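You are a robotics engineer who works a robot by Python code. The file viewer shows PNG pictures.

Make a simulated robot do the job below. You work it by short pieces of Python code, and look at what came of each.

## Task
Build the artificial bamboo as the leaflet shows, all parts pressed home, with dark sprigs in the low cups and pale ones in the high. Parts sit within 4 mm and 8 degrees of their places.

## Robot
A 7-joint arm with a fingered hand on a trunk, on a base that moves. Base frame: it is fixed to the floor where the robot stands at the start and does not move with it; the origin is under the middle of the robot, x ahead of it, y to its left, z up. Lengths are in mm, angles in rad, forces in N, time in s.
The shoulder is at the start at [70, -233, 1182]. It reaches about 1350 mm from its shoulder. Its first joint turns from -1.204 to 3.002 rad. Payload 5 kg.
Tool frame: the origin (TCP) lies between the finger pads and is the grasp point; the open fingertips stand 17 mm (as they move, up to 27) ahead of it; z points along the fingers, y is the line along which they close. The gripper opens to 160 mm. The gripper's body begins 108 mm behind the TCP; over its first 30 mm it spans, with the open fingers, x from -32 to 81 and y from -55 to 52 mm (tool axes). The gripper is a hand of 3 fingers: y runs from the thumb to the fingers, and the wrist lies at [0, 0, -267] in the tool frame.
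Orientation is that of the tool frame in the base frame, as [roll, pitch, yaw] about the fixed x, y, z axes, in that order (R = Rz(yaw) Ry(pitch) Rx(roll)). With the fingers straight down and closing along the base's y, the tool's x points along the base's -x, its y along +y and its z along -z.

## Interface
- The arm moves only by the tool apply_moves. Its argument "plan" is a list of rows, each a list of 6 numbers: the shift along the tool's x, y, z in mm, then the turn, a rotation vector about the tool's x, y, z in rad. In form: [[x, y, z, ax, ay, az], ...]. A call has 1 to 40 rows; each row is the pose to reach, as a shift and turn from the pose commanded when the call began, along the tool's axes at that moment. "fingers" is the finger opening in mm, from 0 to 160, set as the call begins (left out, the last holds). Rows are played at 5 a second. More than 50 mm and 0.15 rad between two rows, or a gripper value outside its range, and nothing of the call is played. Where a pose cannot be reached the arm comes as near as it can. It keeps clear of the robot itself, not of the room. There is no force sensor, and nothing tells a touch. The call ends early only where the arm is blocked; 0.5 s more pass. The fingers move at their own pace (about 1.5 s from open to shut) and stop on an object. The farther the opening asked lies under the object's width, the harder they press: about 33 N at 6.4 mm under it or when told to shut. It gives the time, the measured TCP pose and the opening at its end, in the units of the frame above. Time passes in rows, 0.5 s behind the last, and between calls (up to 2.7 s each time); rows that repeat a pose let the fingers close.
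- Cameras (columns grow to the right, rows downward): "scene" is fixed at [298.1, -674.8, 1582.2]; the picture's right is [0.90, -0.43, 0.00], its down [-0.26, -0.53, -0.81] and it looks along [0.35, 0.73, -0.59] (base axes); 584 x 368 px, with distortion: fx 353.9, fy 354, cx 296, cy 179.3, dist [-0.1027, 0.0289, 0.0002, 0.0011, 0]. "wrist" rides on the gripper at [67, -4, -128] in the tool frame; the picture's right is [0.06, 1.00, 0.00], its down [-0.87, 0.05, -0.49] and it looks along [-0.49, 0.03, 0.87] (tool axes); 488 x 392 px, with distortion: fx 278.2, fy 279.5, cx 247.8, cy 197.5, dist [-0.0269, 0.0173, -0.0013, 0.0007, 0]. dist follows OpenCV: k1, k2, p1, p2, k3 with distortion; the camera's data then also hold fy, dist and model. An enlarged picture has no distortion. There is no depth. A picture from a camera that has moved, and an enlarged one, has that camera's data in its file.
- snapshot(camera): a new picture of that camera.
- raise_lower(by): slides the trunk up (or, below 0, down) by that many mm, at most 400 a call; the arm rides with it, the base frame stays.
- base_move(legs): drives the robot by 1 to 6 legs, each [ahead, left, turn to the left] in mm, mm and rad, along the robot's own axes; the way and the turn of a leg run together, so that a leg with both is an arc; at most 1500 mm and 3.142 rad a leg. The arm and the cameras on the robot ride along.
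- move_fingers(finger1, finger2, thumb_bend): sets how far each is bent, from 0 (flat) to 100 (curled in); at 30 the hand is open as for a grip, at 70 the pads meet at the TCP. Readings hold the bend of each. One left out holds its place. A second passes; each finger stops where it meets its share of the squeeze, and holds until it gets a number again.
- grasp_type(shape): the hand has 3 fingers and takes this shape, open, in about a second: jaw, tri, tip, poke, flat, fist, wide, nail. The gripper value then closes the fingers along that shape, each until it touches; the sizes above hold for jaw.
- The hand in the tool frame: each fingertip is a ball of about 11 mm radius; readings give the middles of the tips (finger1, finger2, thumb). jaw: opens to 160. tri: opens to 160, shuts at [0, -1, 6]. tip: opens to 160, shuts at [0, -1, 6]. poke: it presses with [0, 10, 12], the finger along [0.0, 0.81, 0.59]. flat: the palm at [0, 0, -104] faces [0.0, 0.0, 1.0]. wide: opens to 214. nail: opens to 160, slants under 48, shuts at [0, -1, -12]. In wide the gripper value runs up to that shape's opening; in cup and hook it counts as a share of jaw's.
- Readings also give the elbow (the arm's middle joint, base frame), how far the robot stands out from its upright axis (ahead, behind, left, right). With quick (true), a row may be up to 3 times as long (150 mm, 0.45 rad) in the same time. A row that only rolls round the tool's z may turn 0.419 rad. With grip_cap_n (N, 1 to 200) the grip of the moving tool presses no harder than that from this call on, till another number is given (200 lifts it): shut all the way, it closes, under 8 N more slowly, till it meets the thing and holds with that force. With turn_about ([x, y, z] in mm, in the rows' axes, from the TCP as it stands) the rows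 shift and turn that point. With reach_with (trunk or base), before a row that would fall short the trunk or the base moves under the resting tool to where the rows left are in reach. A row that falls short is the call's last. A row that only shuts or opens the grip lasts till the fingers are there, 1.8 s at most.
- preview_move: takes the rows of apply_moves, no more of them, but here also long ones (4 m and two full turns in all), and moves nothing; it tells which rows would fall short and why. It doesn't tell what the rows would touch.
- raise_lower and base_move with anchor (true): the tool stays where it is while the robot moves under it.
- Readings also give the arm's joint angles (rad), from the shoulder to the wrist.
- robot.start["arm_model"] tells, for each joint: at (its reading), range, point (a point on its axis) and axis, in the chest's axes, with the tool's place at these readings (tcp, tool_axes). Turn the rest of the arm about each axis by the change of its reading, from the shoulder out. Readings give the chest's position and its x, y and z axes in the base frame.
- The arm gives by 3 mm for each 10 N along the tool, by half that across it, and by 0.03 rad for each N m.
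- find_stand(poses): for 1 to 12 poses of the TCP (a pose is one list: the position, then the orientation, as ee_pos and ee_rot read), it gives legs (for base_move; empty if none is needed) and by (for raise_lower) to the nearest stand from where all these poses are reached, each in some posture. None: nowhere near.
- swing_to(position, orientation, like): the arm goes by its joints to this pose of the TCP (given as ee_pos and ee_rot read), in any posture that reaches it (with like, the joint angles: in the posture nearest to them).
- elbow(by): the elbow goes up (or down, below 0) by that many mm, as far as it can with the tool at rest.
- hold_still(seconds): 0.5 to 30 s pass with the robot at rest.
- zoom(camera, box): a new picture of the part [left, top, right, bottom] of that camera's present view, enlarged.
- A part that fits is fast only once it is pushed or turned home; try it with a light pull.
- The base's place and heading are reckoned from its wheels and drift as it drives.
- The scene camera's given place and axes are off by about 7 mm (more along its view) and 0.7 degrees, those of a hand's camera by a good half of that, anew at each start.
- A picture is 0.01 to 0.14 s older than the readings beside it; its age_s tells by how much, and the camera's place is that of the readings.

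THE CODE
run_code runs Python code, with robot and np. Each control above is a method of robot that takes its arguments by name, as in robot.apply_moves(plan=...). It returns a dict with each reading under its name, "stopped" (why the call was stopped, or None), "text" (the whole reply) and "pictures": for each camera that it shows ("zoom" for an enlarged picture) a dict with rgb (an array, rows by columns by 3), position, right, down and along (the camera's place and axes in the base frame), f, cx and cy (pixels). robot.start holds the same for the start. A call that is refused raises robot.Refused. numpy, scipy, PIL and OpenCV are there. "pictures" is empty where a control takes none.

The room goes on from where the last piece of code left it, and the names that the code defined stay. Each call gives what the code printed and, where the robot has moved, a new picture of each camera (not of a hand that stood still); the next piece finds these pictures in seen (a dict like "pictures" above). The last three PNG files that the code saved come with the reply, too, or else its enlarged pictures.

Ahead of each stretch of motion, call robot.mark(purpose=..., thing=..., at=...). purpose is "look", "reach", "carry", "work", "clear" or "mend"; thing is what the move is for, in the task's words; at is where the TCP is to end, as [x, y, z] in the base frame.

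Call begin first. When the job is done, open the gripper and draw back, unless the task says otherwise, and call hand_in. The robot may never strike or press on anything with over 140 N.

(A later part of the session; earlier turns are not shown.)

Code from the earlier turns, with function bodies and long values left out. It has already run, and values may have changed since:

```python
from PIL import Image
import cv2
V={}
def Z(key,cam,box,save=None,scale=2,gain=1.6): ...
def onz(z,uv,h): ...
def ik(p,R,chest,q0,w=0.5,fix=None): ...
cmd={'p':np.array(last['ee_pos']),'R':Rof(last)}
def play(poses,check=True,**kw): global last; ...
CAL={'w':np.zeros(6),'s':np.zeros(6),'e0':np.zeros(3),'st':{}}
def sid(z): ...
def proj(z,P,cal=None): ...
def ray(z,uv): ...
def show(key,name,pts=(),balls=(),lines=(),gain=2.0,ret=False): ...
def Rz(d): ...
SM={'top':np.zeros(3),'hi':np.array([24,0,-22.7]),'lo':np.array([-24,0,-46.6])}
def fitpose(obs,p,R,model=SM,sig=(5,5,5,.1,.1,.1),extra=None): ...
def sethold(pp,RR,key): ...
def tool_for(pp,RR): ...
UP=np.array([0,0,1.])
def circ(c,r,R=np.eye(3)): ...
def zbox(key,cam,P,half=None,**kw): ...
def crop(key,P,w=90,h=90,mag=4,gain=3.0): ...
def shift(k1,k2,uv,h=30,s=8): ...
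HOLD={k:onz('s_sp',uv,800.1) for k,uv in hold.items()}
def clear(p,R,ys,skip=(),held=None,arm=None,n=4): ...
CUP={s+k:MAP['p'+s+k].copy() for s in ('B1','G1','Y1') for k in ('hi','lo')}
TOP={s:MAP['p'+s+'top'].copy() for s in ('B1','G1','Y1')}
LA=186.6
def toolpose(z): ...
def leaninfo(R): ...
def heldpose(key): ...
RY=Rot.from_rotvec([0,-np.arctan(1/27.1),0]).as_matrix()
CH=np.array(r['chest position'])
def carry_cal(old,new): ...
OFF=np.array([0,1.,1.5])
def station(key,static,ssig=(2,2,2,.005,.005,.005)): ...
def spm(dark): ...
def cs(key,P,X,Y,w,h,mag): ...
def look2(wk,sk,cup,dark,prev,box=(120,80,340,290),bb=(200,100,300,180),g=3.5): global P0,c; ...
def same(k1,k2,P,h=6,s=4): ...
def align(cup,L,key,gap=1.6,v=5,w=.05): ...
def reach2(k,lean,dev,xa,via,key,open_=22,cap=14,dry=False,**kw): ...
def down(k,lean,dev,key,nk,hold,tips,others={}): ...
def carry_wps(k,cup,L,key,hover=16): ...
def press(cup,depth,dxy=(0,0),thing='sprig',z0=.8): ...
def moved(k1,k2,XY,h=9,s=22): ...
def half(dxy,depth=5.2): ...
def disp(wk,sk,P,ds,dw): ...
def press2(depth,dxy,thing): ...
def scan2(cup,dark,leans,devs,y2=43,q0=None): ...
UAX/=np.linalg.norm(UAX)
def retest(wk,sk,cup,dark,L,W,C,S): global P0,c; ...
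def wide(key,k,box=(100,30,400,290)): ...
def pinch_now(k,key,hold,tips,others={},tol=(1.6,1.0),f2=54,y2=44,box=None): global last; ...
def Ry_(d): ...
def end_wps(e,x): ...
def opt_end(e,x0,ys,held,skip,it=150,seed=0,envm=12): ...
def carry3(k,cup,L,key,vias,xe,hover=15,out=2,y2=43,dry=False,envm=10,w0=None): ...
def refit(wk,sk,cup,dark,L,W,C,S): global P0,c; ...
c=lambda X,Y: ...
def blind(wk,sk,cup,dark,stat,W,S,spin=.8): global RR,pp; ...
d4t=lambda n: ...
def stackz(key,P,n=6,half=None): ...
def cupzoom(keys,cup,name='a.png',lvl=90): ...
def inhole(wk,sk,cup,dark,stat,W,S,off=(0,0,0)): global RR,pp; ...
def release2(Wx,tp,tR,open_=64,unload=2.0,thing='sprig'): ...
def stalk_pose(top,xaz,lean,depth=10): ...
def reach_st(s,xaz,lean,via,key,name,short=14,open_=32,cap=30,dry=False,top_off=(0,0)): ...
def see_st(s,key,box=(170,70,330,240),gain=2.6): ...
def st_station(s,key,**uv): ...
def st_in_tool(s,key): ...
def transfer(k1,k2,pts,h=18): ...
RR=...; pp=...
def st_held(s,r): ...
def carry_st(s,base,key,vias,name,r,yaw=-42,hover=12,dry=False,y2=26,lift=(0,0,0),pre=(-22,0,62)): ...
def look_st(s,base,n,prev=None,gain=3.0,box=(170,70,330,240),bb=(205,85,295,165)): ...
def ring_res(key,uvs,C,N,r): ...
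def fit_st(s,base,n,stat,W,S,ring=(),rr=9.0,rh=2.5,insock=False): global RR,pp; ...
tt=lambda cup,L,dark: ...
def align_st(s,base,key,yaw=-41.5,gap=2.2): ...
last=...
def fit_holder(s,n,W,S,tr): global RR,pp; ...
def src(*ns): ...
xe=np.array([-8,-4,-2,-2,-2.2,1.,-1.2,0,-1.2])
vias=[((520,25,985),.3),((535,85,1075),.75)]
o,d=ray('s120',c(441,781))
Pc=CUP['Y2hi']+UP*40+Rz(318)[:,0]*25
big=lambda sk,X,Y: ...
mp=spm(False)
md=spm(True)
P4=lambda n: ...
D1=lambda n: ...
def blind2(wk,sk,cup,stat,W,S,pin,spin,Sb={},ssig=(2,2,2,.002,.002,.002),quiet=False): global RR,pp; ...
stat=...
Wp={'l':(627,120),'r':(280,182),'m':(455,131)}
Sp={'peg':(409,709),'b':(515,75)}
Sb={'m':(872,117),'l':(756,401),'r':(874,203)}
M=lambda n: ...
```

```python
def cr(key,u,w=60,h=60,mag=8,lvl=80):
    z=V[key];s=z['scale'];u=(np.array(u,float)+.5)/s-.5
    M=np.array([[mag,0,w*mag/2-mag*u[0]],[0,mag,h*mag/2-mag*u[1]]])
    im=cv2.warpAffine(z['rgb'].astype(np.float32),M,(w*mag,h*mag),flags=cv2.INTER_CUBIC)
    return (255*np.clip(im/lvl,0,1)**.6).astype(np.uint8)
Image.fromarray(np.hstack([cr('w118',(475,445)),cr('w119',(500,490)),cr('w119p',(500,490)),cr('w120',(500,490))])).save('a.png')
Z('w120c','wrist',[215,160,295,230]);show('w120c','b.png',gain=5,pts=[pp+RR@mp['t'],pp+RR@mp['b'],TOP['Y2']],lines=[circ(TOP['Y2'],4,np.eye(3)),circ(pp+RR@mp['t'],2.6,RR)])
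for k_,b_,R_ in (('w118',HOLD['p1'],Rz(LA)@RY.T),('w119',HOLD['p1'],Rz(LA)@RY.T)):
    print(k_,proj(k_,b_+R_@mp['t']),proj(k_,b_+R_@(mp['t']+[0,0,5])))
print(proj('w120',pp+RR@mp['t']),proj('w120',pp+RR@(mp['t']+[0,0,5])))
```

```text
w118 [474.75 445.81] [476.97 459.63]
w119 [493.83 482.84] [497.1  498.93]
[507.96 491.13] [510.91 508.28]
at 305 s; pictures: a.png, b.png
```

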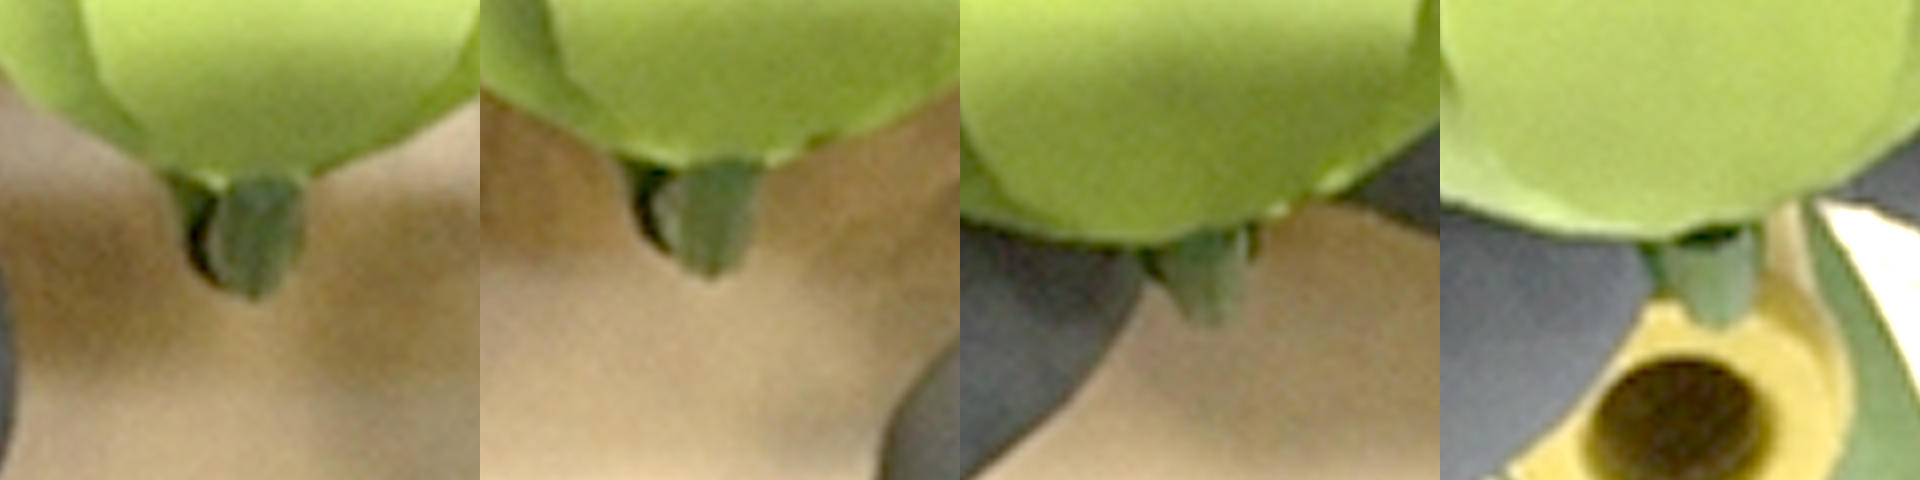

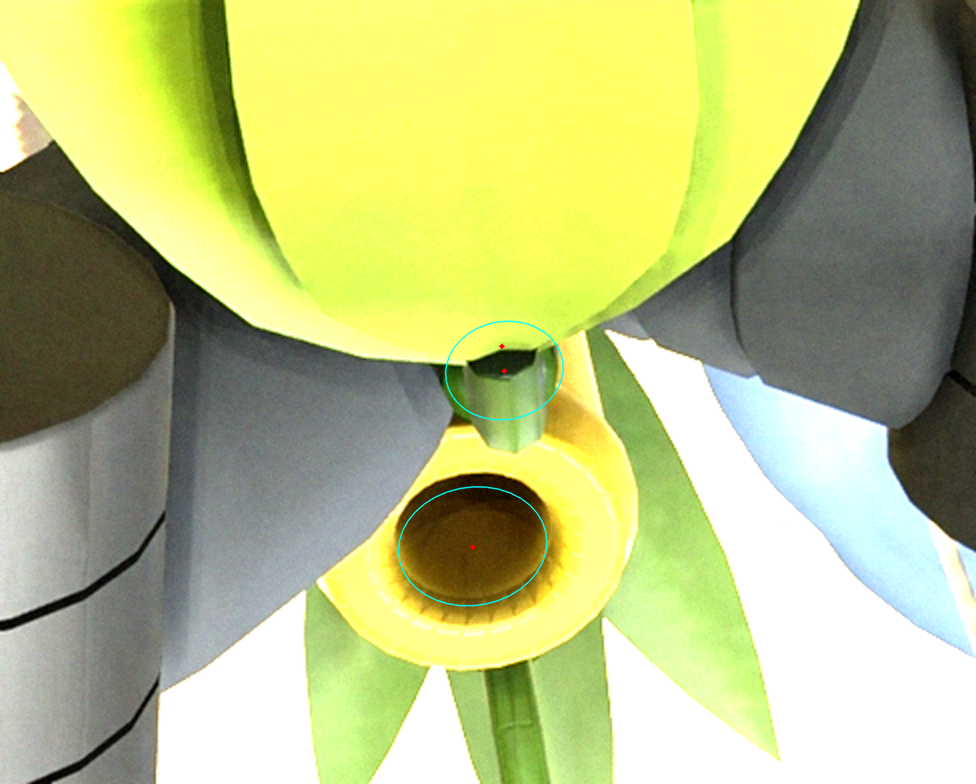

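```python
stat=[('w120c',TOP['Y2'],(476,543),3)]+stat[1:]
blind2('w120','s120','Y2hi',stat,dict(Wp,t=(507,492)),Sp,np.array((6.2,2.3,5.4)),.55,Sb);sethold(pp,RR,'w120')
e=tool_for(CUP['Y2hi']-UP*1,Rz(318));q,er_,pts=ik(*e,CH,np.array(last['joint angles']),w=1);print(leaninfo(e[1]),clear(*e,(8,43,-10),arm=pts,n=6))
align('Y2hi',318,'w120',gap=1.8,v=4)
look2('w121','s121','Y2hi',False,'w120',box=(100,30,400,290),bb=(215,160,295,230),g=2.6);
```

```text
cam [-1.08  0.84  0.69] [-0.03  0.04 -0.1 ] [-0.6, 0.4, 1.6, 0.4, 2.0, -0.7, 1.5, -0.8, -1.0, -1.7]
fit [ 586.59  135.57 1029.79] tilt [ 0.67 -0.03] yaw -42.0 sd [0.15 0.3  0.23] [0.36 0.31 0.39] res [-0.8  0.4  2.   0.  -0.6  0.7  0.5 -0.4  0.5 -0.6 -0.4  0.6  1.1 -0.3  0.5  0.2  0.7  1.4 -0.5 -1.2]
   peg-cup [-2.62 -2.48  7.45] base-cup [-2.53 -2.49 15.05] pin [5.85 2.96 5.4 ]
(6, 347) [(6.2, 'th', 'Y2'), (7.2, 'f1', 'Y2'), (14.0, 'th', 'p3'), (15.3, 'f2', 'Y2'), (19.4, 'cam', 'shelf'), (21.0, 'cam', 'leaflet')]
move [ 2.29  2.5  -5.65] [-0.03 -0.67  0.03]
t 305.5 n 3 ee [590.0, 144.1, 1045.6] err [-0.9  1.   3.1] [-0.16  0.01 -0.06] gap 8.7 tips [[15.5, 8.4, 2.0], [-15.5, 42.3, 6.0], [-0.1, -9.4, 3.9]] q [ 2.7   0.29 -2.38  1.64 -1.24  1.12 -1.13] stop None
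pred peg-cup [0.27 0.77 1.51] [0.34 0.12]
scene crop: cup [441. 785.] {'h': [434.0, 650.0], 't': [414.0, 264.0], 'b': [535.0, 136.0], 'peg': [440.0, 757.0]}
wrist {'h': [495.0, 413.0], 't': [508.0, 491.0], 'b': [508.0, 484.0], 'l': [625.0, 121.0], 'r': [286.0, 182.0], 'm': [453.0, 133.0], 'peg': [492.0, 395.0]} close: peg [443.  11.] cup [454.  -9.]
at 306 s; pictures: scene, wrist, a.png, b.png, c.png
```

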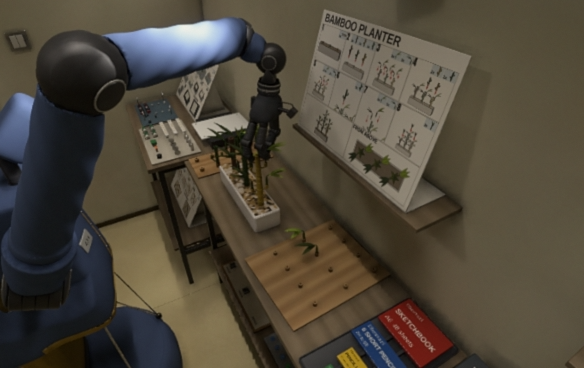

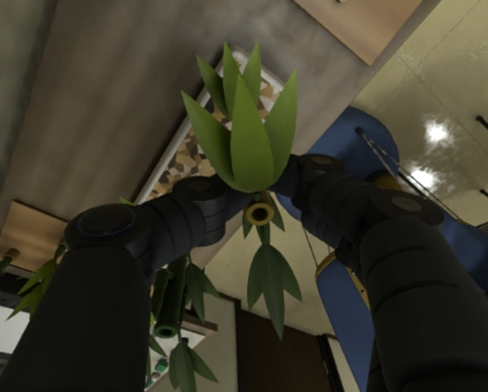

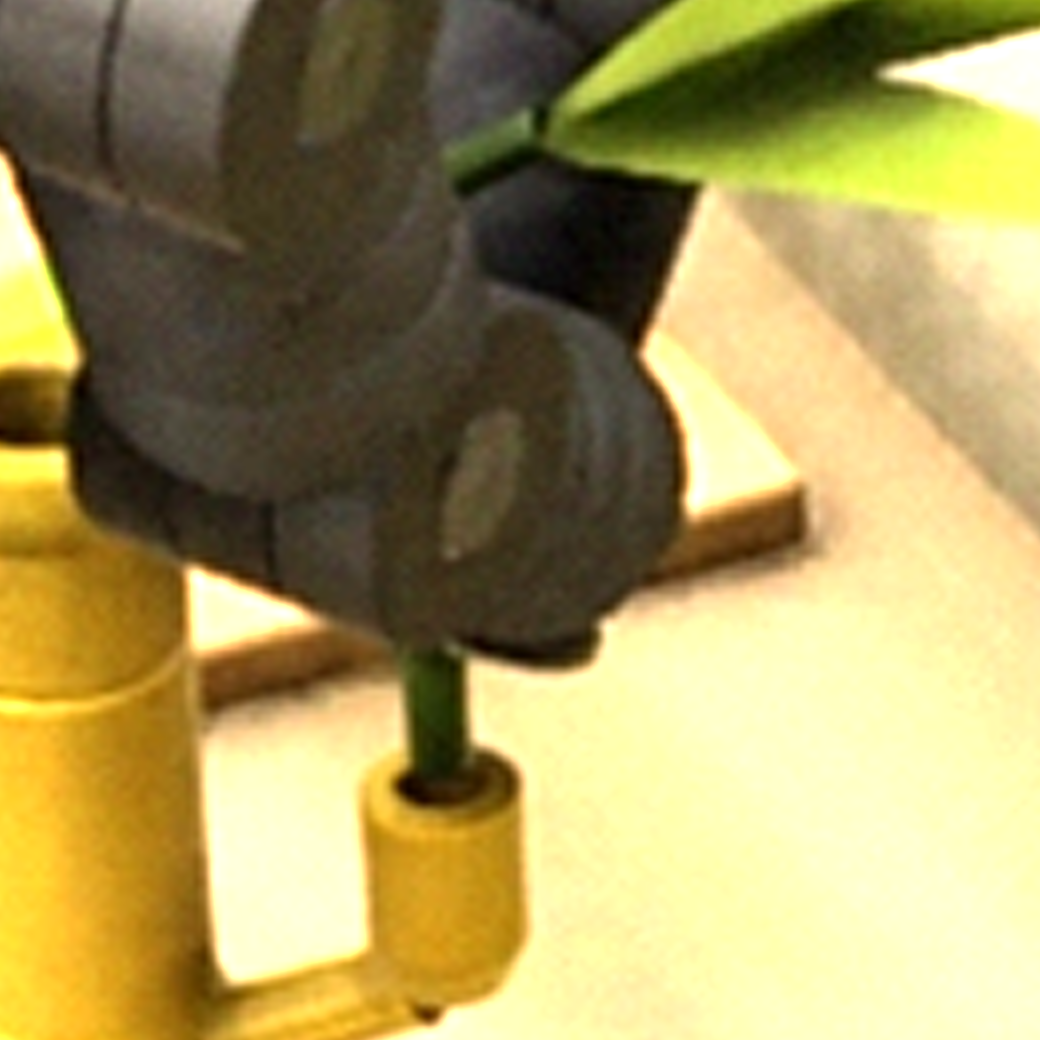

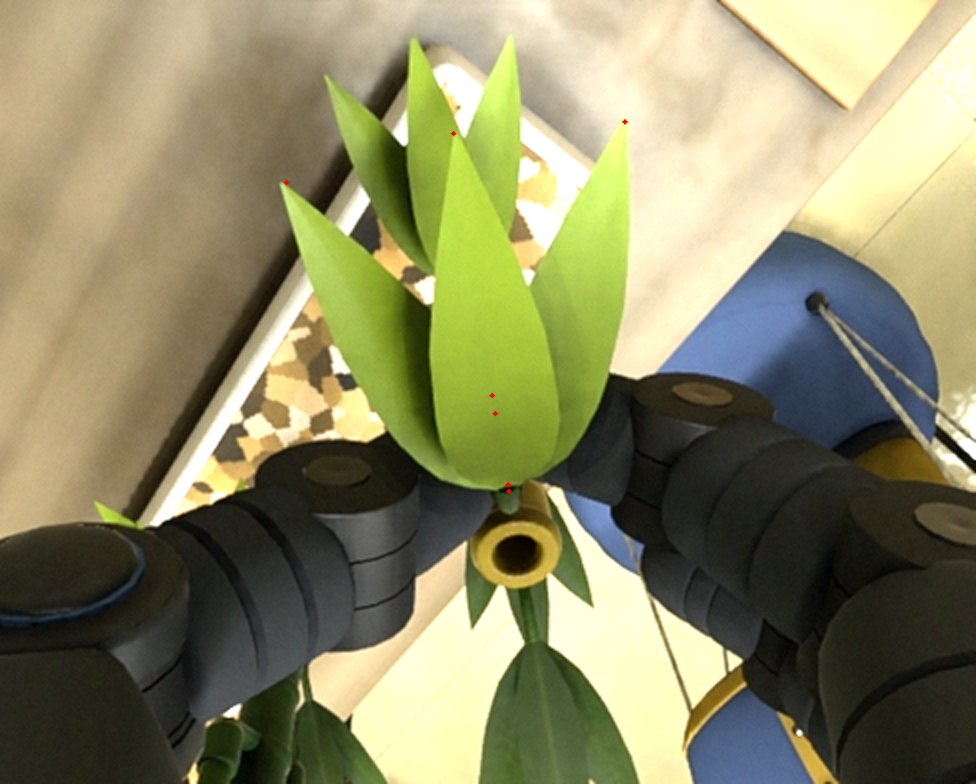

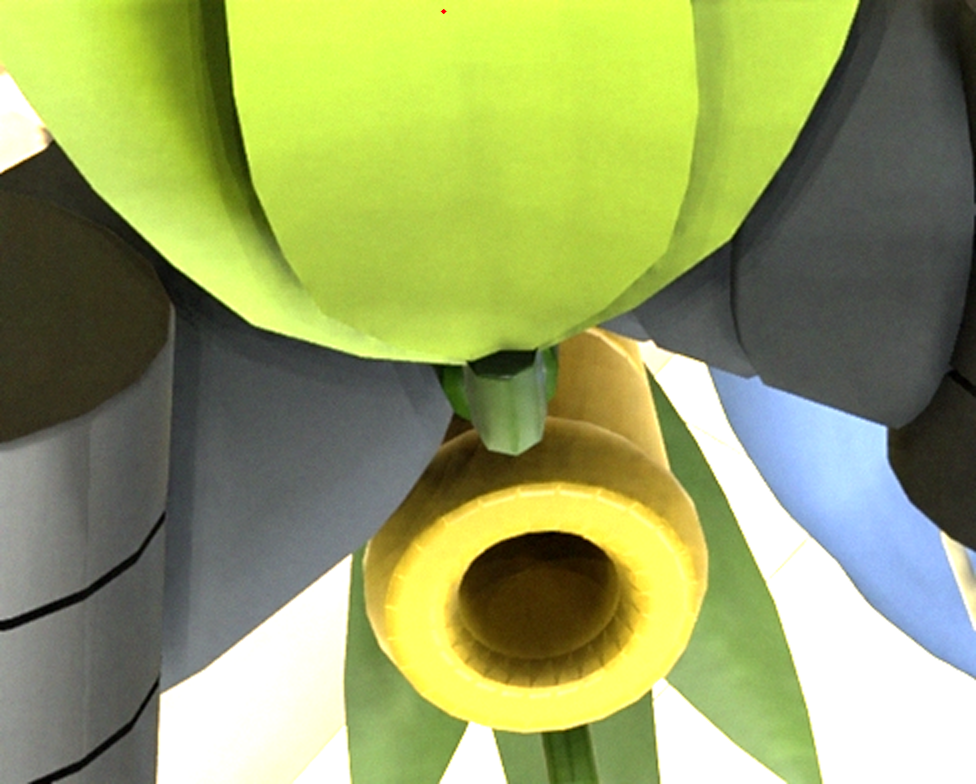

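```python
stat=[('w121b',TOP['Y2'],(541,605),3),('w121',P4('l'),(511,35),6),('w121',P4('m'),(413,37),6),('w121',P4('r'),(325,74),6),('w121',D1('b'),(535,643),5)]
sb={}
for n in 'lrm':
    u=big('s120',*Sb[n]);r_=shift('s120','s121',u-[14,0],9,14);print(n,r_)
    sb[n]=tuple(np.array(Sb[n])+r_[0]*2.5+(proj('s120',Pc)-proj('s121',Pc))*2.5)
blind2('w121','s121','Y2hi',stat,dict(Wp,t=(507,492)),{'peg':(441,763),'b':(540,130)},np.array((6.2,2.3,5.4)),.55,sb);sethold(pp,RR,'w121')
cupzoom(['s120','s121'],'Y2hi',lvl=130)
```

```text
l (array([-2.12, 10.52]), 0.92)
r (array([ 3.23, 13.88]), 0.96)
m (array([ 3.17, 13.95]), 0.84)
cam [-1.59 -0.66  1.22] [-0.05  0.04 -0.09] [-0.6, 0.5, 1.6, 0.2, 1.9, -1.1, 1.8, -0.5, -0.9, -1.7]
fit [ 588.95  137.2  1024.59] tilt [0.46 0.49] yaw -42.4 sd [0.15 0.3  0.23] [0.36 0.3  0.39] res [-0.2  1.1  2.1 -0.  -0.5  1.4  0.3 -0.2  0.4 -0.6 -0.2  0.6  3.2  1.3  1.5  1.5  1.4 -0.4 -0.5 -1.1]
   peg-cup [-0.23 -0.92  2.25] base-cup [-0.16 -0.86  9.85] pin [5.9  2.91 5.4 ]
at 306 s; pictures: a.png
```

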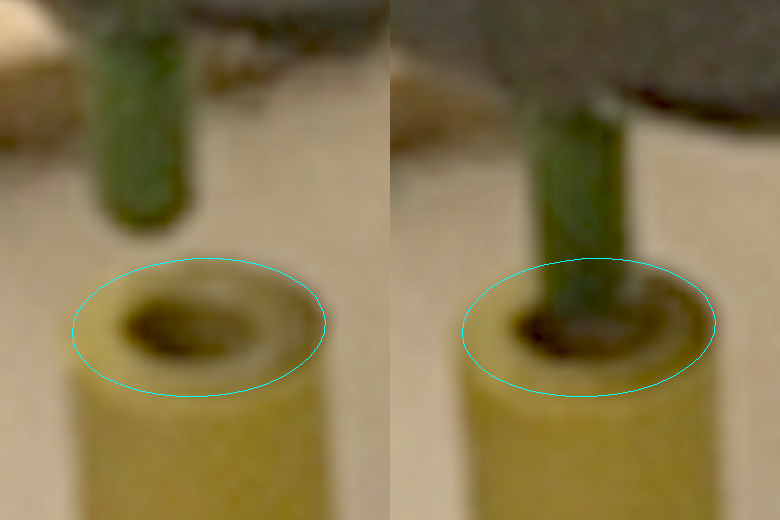

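```python
for n in 'lrm': sb[n]=tuple(np.array(Sb[n])+np.array([3.2,13.9])*2.5+(proj('s120',Pc)-proj('s121',Pc))*2.5)
blind2('w121','s121','Y2hi',stat,dict(Wp,t=(507,492)),{'peg':(441,763),'b':(540,130)},np.array((6.2,2.3,5.4)),.55,sb);sethold(pp,RR,'w121')
off=(pp+RR@[0,0,-7.6]-CUP['Y2hi']);print(off)
robot.mark(purpose='work',thing='pale sprig',at=list(tool_for(CUP['Y2hi'],Rz(318))[0]))
half(-off[:2]*.9,depth=off[2]+3.3)
look2('w122','s122','Y2hi',False,'w121',box=(100,30,400,290),bb=(215,160,295,230),g=2.6);
cupzoom(['s121','s122'],'Y2hi',name='b.png',lvl=130)
print([shift('w121','w122',u,12,10) for u in ((627,135),(290,195),(455,150),(337,469),(702,394))])
print(shift('s121','s122',big('s121',*sb['r'])-[14,0],9,20),shift('s121','s122',c(560,120),7,20),same('s121','s122',CUP['Y2hi']-UP*9,8))
```

```text
cam [-1.59 -0.66  1.22] [-0.05  0.04 -0.09] [-0.6, 0.5, 1.6, 0.2, 1.9, -1.1, 1.8, -0.5, -0.9, -1.7]
fit [ 588.97  137.28 1024.51] tilt [0.29 0.2 ] yaw -42.1 sd [0.15 0.3  0.23] [0.36 0.31 0.39] res [-0.6  0.6  2.   0.2 -0.5  1.1  0.5 -0.3  0.4 -0.6 -0.3  0.8  1.3  0.3  1.4  1.5  1.5 -0.1 -0.5 -1.2]
   peg-cup [-0.18 -0.81  2.17] base-cup [-0.14 -0.78  9.77] pin [5.89 2.93 5.4 ]
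[-0.18 -0.81  2.17]
t 306.8 n 4 ee [589.4, 145.4, 1041.7] err [-1.7  1.5  4.7] [-0.2  -0.02 -0.18] gap 9.7 tips [[15.6, 6.1, 0.7], [-15.5, 42.3, 6.0], [0.1, -13.3, 4.8]] q [ 2.69  0.29 -2.37  1.65 -1.24  1.12 -1.13] stop None
pred peg-cup [ 0.64 -0.94  0.96] [0.31 0.24]
scene crop: cup [441. 785.] {'h': [451.0, 670.0], 't': [431.0, 284.0], 'b': [552.0, 155.0], 'peg': [456.0, 777.0]}
wrist {'h': [495.0, 413.0], 't': [508.0, 491.0], 'b': [508.0, 485.0], 'l': [625.0, 122.0], 'r': [286.0, 183.0], 'm': [454.0, 134.0], 'peg': [492.0, 395.0]} close: peg [443.  11.] cup [439.  22.]
[(array([3.64, 5.67]), 0.62), None, (array([ 5.82, -3.83]), 0.72), (array([-17.74,  -1.27]), 0.85), (array([-11.06,  -0.13]), 0.99)]
(array([-2.76, -4.58]), 0.94) (array([ 4.37, -7.43]), 0.91) (array([ 1.21, -0.62]), 0.71)
at 307 s; pictures: scene, wrist, a.png, c.png, b.png
```

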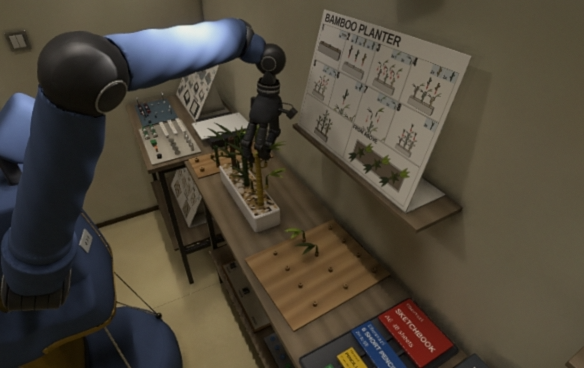

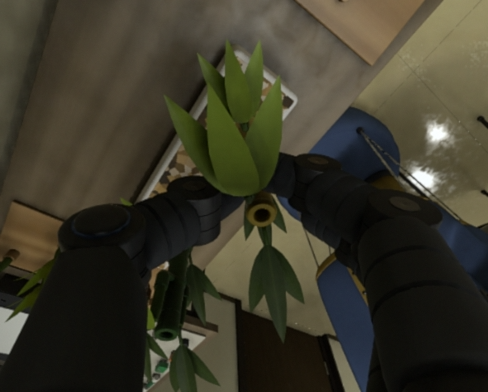

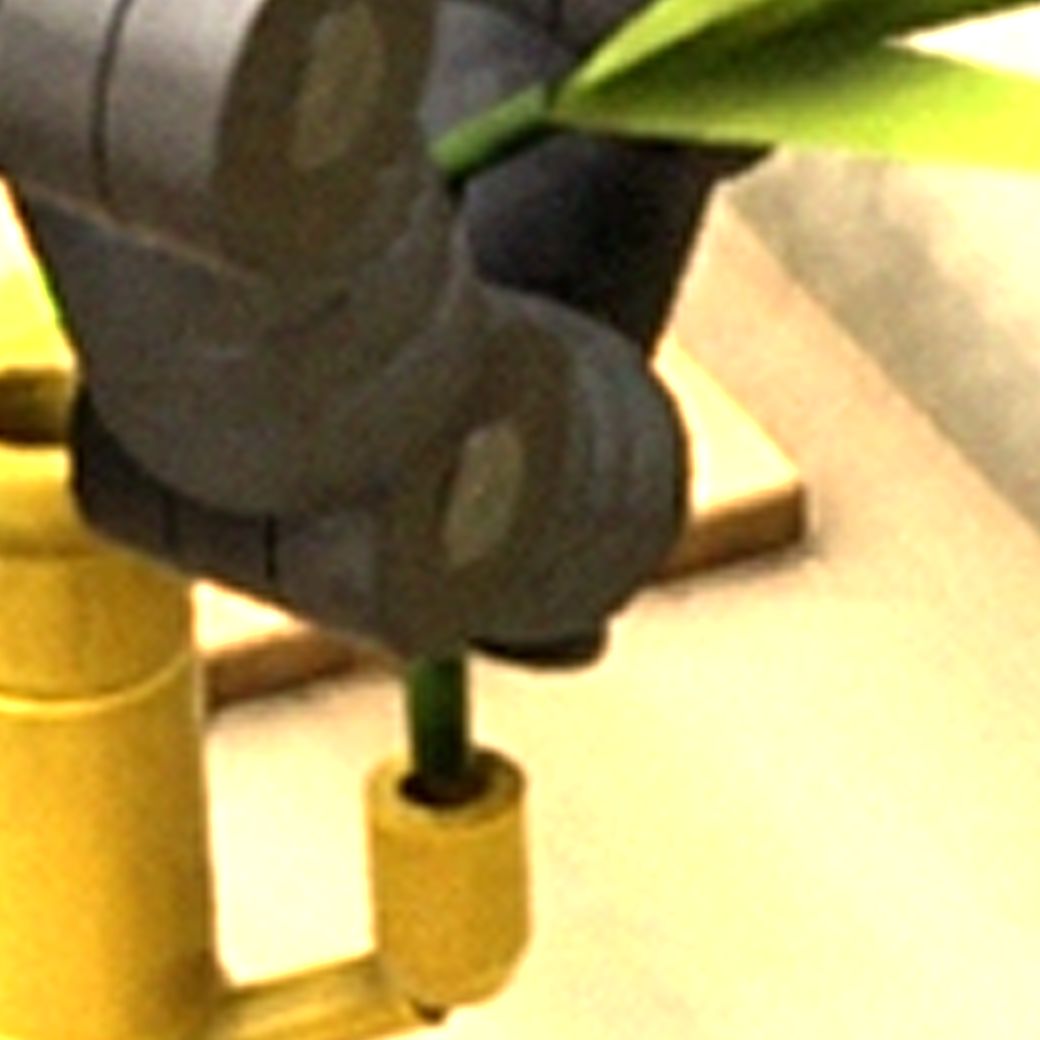

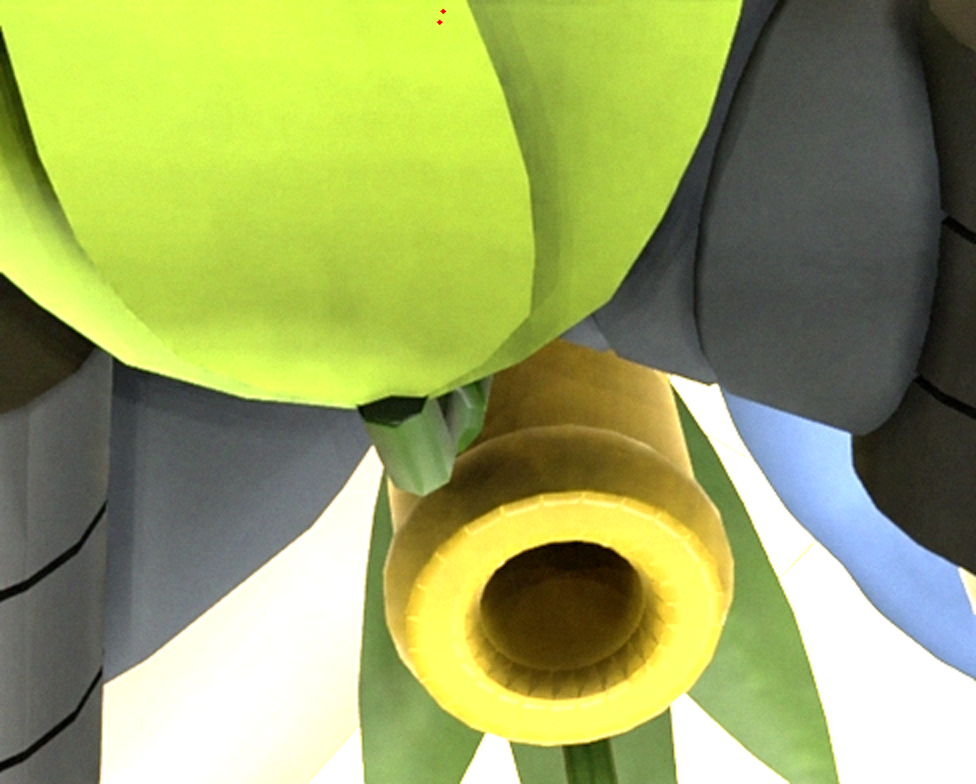

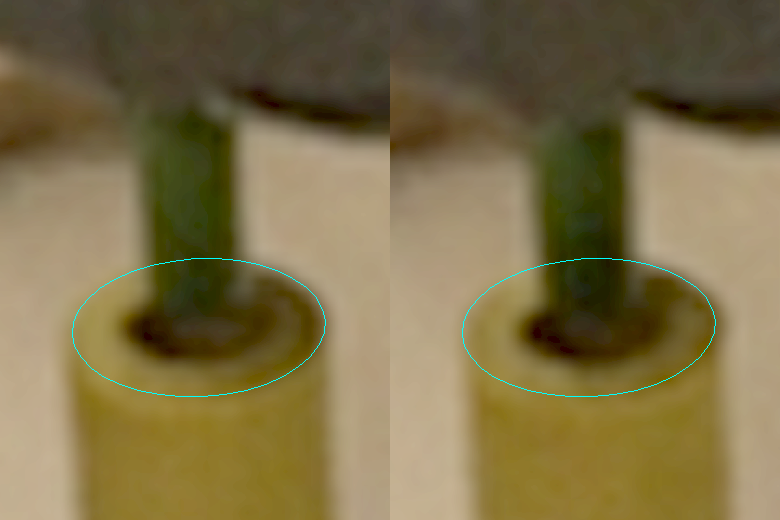

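```python
print(onz('s122',c(443,766),CUP['Y2hi'][2]) if False else '', )
for zz_ in (0,-.3):
    o,d=ray('s122',c(443,766));P=o+d*((CUP['Y2hi'][2]+zz_-o[2])/d[2]);print(P-CUP['Y2hi'])
show('w122','b.png',gain=2.6)
Image.fromarray(crop('s122',Pc,w=200,h=180,mag=5,gain=3)).save('c.png')
Image.fromarray(np.hstack([cr(k_,proj(k_,CUP['Y2hi']+UP*2),w=26,h=34,mag=20,lvl=110) for k_ in ('s120','s121','s122')])).save('a.png')
```

```text
[0.87 1.9  0.  ]
[ 1.03  2.33 -0.3 ]
at 307 s; pictures: b.png, c.png, a.png
```

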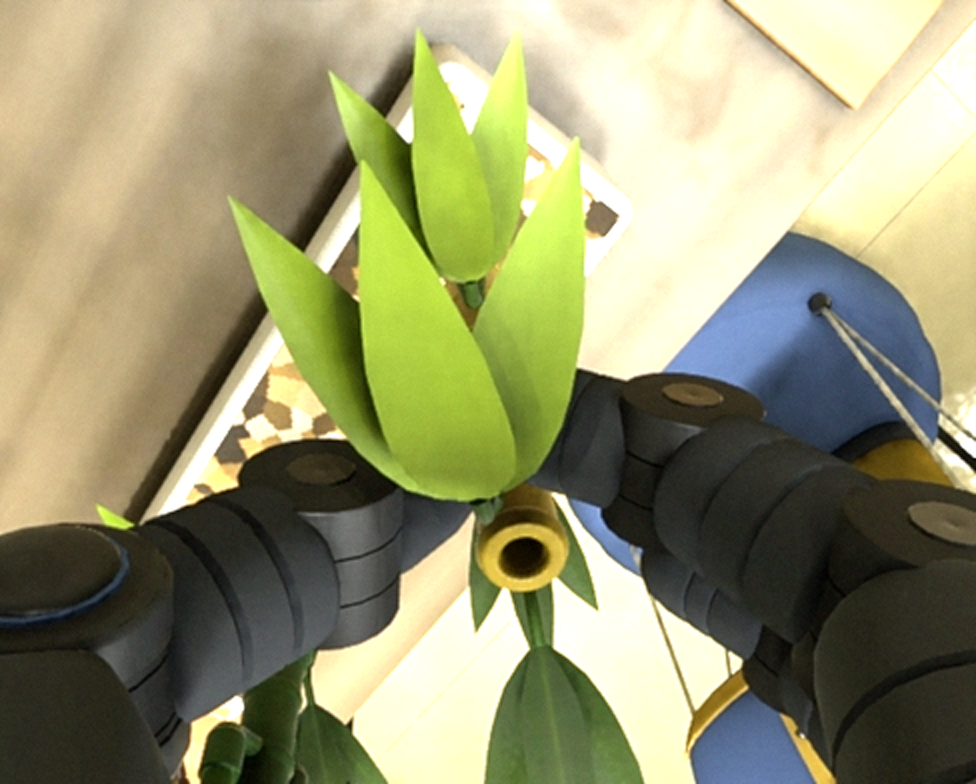

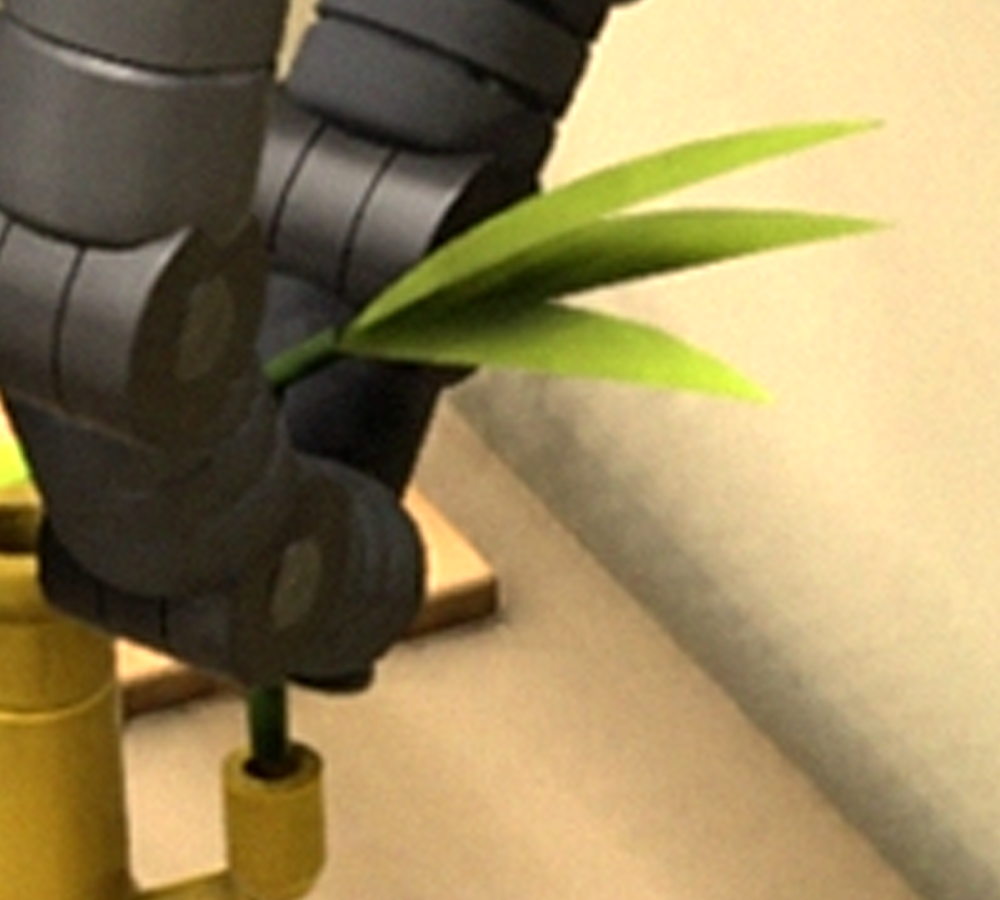

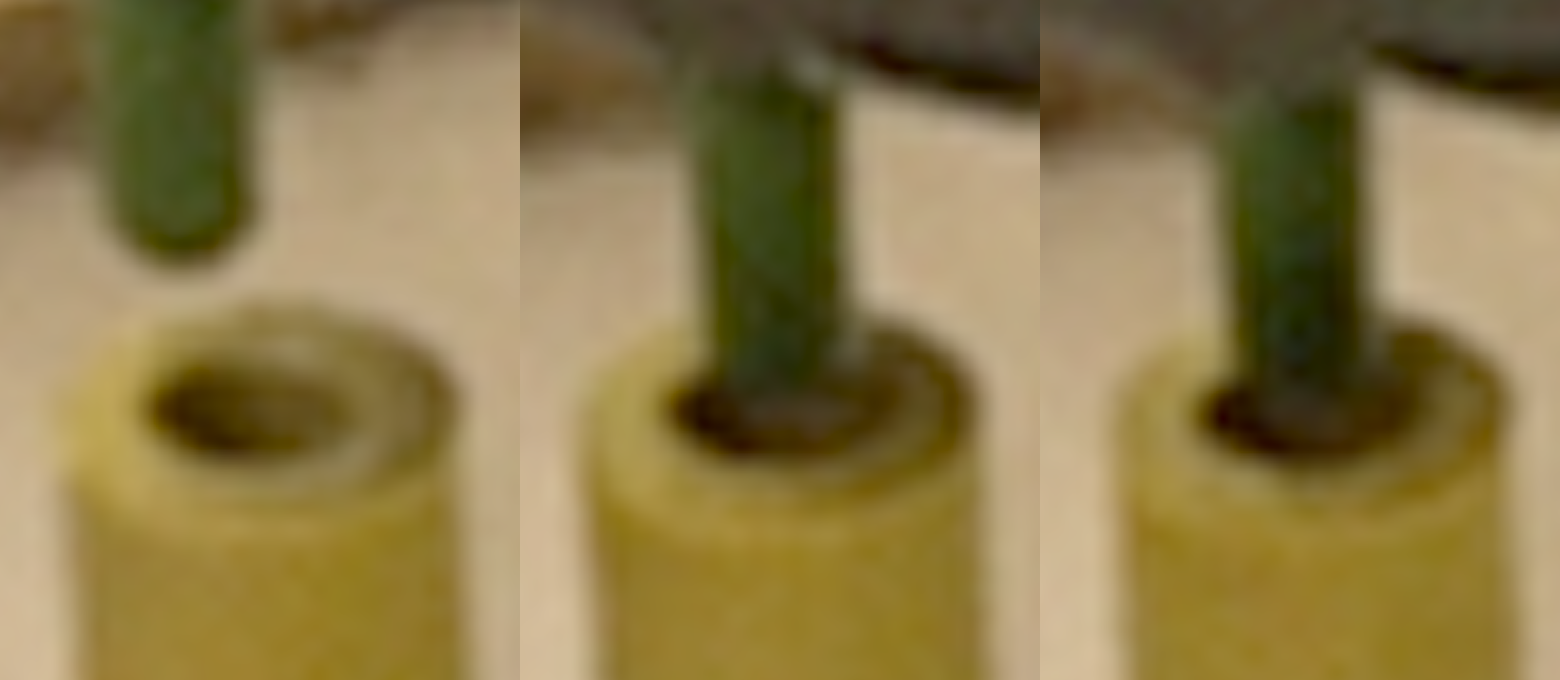

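```python
stat=[('w122b',TOP['Y2'],(563,617),3),('w122',P4('l'),(519,30),6),('w122',P4('m'),(418,27),6),('w122',P4('r'),(329,70),6),('w122',D1('b'),(541,647),5)]
W2={'l':(577,137),'r':(229,195),'m':(363,159),'t':(490,500)};sb2={'m':(884,122),'r':(891,226),'l':(774,402)}
blind2('w122','s122','Y2hi',stat,W2,{'peg':(443,766),'b':(550,105)},np.array((6.2,0.3,5.4)),100,sb2)
print('p4 bend',proj('w122',P4('t')),proj('w122',P4('b')))
obs=[('w122',n,W2[n],3) for n in W2]+[('s122','peg',c(443,766),.5),('s122','b',c(550,105),3)]+[('s122',n,big('s122',*sb2[n]),2.5) for n in sb2]
pp2,RR2=fitpose(obs,pp,RR,mp,sig=(5,5,5,.3,.3,.4),extra=lambda p,R:np.array([((p+R@[0,0,-7.6])[2]-CUP['Y2hi'][2]+.1)/.1]))
print(pp2+RR2@[0,0,-7.6]-CUP['Y2hi'])
for k_ in ('w118','w119','w119p','w120','w121','w122'): print(k_,CAL['st'].get(sid(V[k_])))
```

```text
cam [-2.36  0.76  0.09] [-0.04  0.04 -0.09] [-0.5, 0.4, 1.3, 0.3, 2.0, -0.4, 1.7, -0.6, -1.0, -1.7]
fit [ 590.12  139.89 1022.71] tilt [2.61 3.48] yaw -41.4 sd [0.17 0.36 0.27] [0.38 0.3  0.4 ] res [-1.2  0.5  2.1  0.8  0.9  0.6 -0.8 -0.8 -0.1 -0.2  0.   1.1  2.8 -1.   1.1  0.8  1.6 -0.9  0.  -0. ]
   peg-cup [0.66 1.37 0.39] base-cup [1.01 1.83 7.97] pin [5.14 0.38 5.4 ]
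p4 bend [473.47 298.35] [471.02 281.54]
fit [ 590.32  140.39 1022.28] tilt [2.41 3.18] yaw -41.4 sd [0.13 0.21 0.09] [0.34 0.26 0.41] res [-1.9  0.7  2.   1.   1.1  0.7 -1.5 -0.9  0.1  0.2 -0.   1.4  2.6 -0.3  0.9  1.1  1.4 -0.2  0.6]
[ 0.88  1.91 -0.04]
w118 [-0.   -0.41 -0.78 -0.   -0.   -0.  ]
w119 [-0.13  0.6  -0.05 -0.   -0.   -0.  ]
w119p [-0.13  0.6  -0.05 -0.   -0.   -0.  ]
w120 [-1.08  0.84  0.69 -0.    0.   -0.  ]
w121 [-1.59 -0.66  1.22 -0.    0.   -0.  ]
w122 [-2.36  0.76  0.09 -0.    0.   -0.  ]
at 307 s; pictures: none, as the robot has not moved
```

```python
pp,RR=pp2,RR2;sethold(pp,RR,'w122');BIAS=np.array([.22,.54,-.43])
p0=cmd['p'].copy();R0=cmd['R'];d=np.array([-.88,-1.9,0])
robot.mark(purpose='mend',thing='pale sprig',at=list(p0+OFF+d+UP*5.6))
play([(p0+UP*2.5,R0),(p0+UP*5,R0),(p0+UP*5.8+d*.5,R0),(p0+UP*5.8+d,R0)])
look2('w123','s123','Y2hi',False,'w122',box=(100,30,400,290),bb=(215,160,295,230),g=2.6);
Image.fromarray(np.vstack([crop('s123',Pc,w=200,h=180,mag=5,gain=3),np.hstack([cr(k_,proj(k_,CUP['Y2hi']+UP*2),w=25,h=30,mag=20,lvl=110) for k_ in ('s122','s123')])])).save('a.png')
```

```text
t 308.0 n 4 ee [588.6, 144.1, 1044.0] err [-1.6  2.1  1.2] [-0.16  0.01 -0.06] gap 4.7 tips [[14.6, 0.1, -2.7], [-15.5, 42.3, 6.0], [0.2, -10.6, 3.6]] q [ 2.7   0.29 -2.38  1.64 -1.25  1.12 -1.14] stop None
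pred peg-cup [-0.   -0.39  1.85] [2.39 3.17]
scene crop: cup [441. 786.] {'h': [438.0, 653.0], 't': [425.0, 252.0], 'b': [548.0, 117.0], 'peg': [442.0, 764.0]}
wrist {'h': [484.0, 416.0], 't': [485.0, 497.0], 'b': [478.0, 493.0], 'l': [571.0, 139.0], 'r': [235.0, 198.0], 'm': [366.0, 161.0], 'peg': [483.0, 398.0]} close: peg [411.  21.] cup [404.  10.]
at 308 s; pictures: scene, wrist, b.png, c.png, a.png
```

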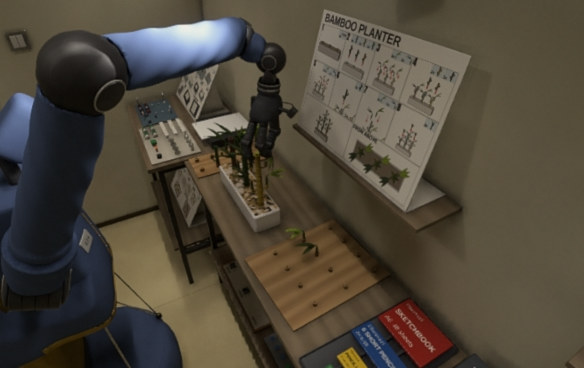

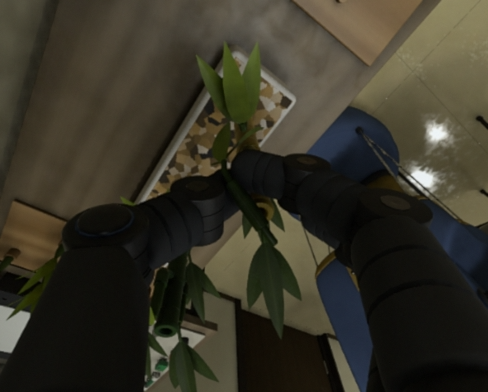

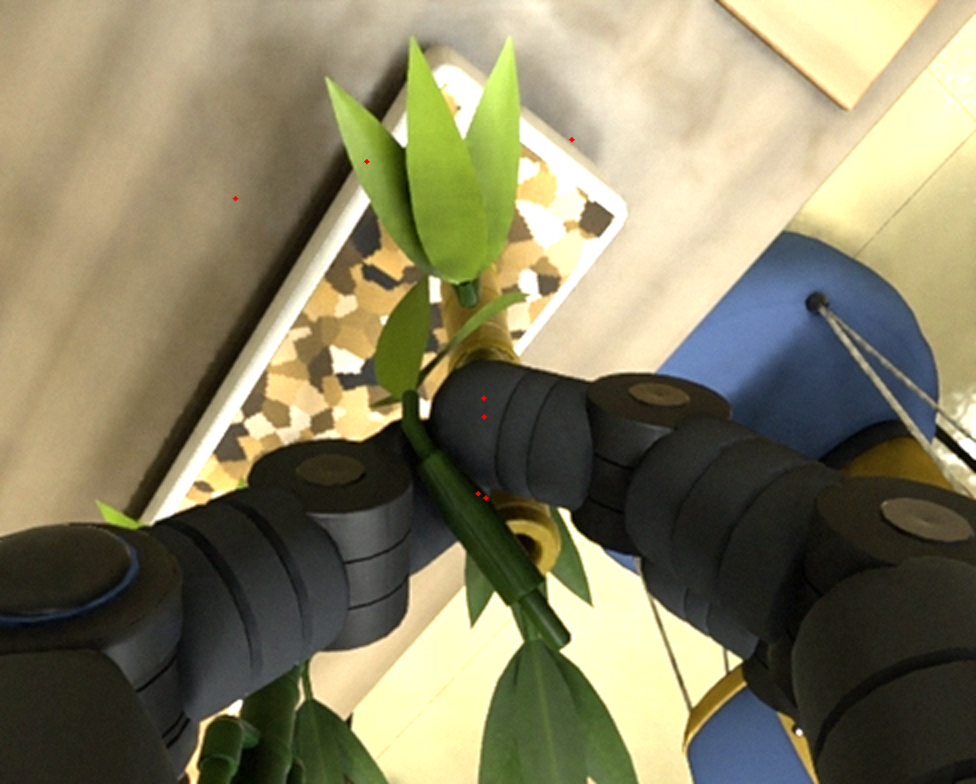

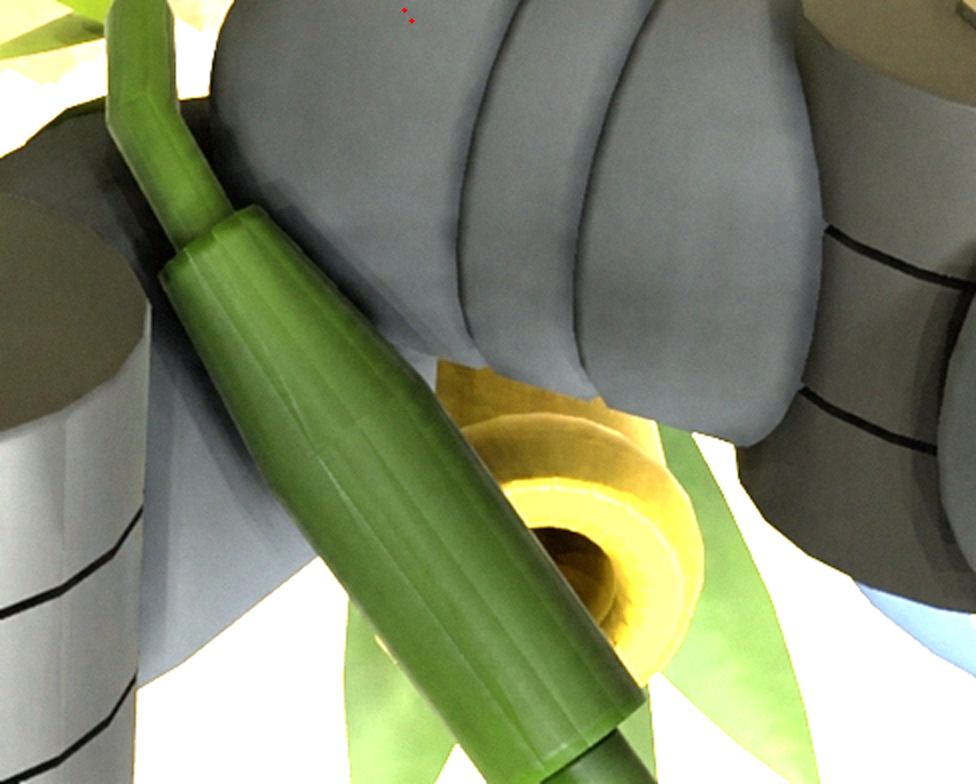

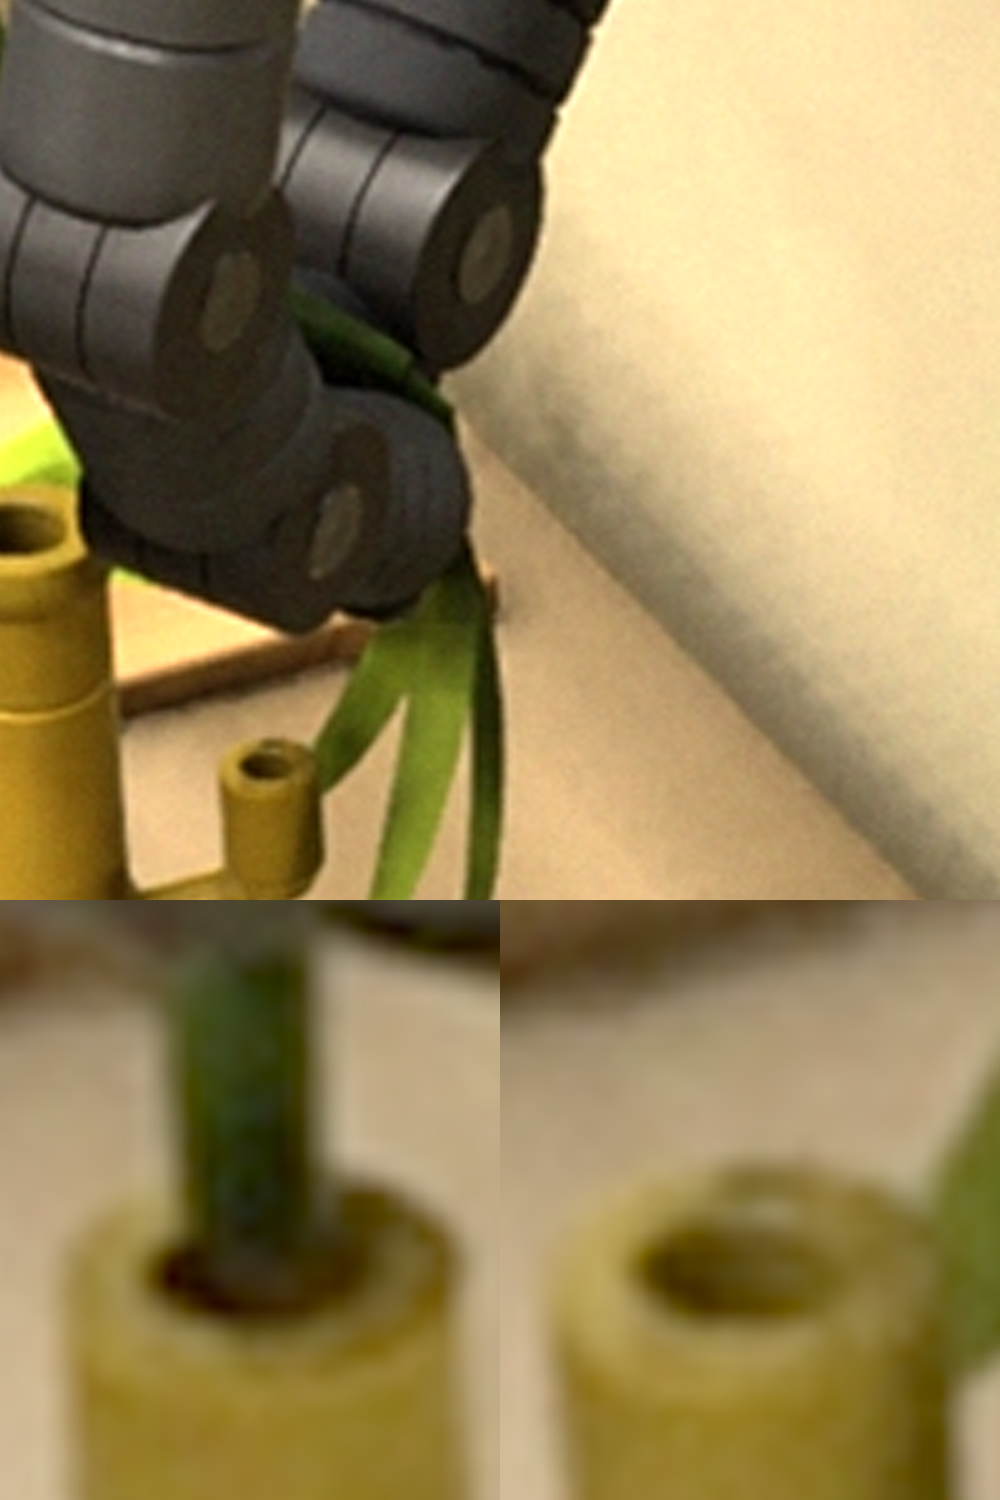

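```python
print({k:v for k,v in last.items() if k in('bend','fingertips','ee_pos','ee_rot','finger_gap','shape')})
zbox('s124','scene',CUP['Y2hi']+UP*10);show('s124','a.png',gain=3.2)
Z('w124','wrist',[170,100,330,270]);carry_cal('w123','w124');show('w124','b.png',gain=4.5)
print(np.abs(V['s124']['rgb'].astype(int)[::2,::2].mean()-V['s123']['rgb'].astype(int)[::2,::2].mean()))
tp,tR=toolpose('w124');print(tp,tR.round(2),'gravity in tool',tR.T@-UP)
```

```text
{'ee_pos': [588.6, 144.1, 1044.0], 'ee_rot': [3.067, 0.08, -0.959], 'finger_gap': 4.7, 'shape': 'fingers', 'bend': [75.0, 54.0, 71.0], 'fingertips': [[14.6, 0.1, -2.7], [-15.5, 42.3, 6.0], [0.2, -10.6, 3.6]]}
1.477715176511019
[ 587.78  142.73 1044.  ] [[ 0.57 -0.81 -0.1 ]
 [-0.82 -0.58  0.02]
 [-0.08  0.07 -0.99]] gravity in tool [ 0.08 -0.07  0.99]
at 308 s; pictures: a.png, b.png
```

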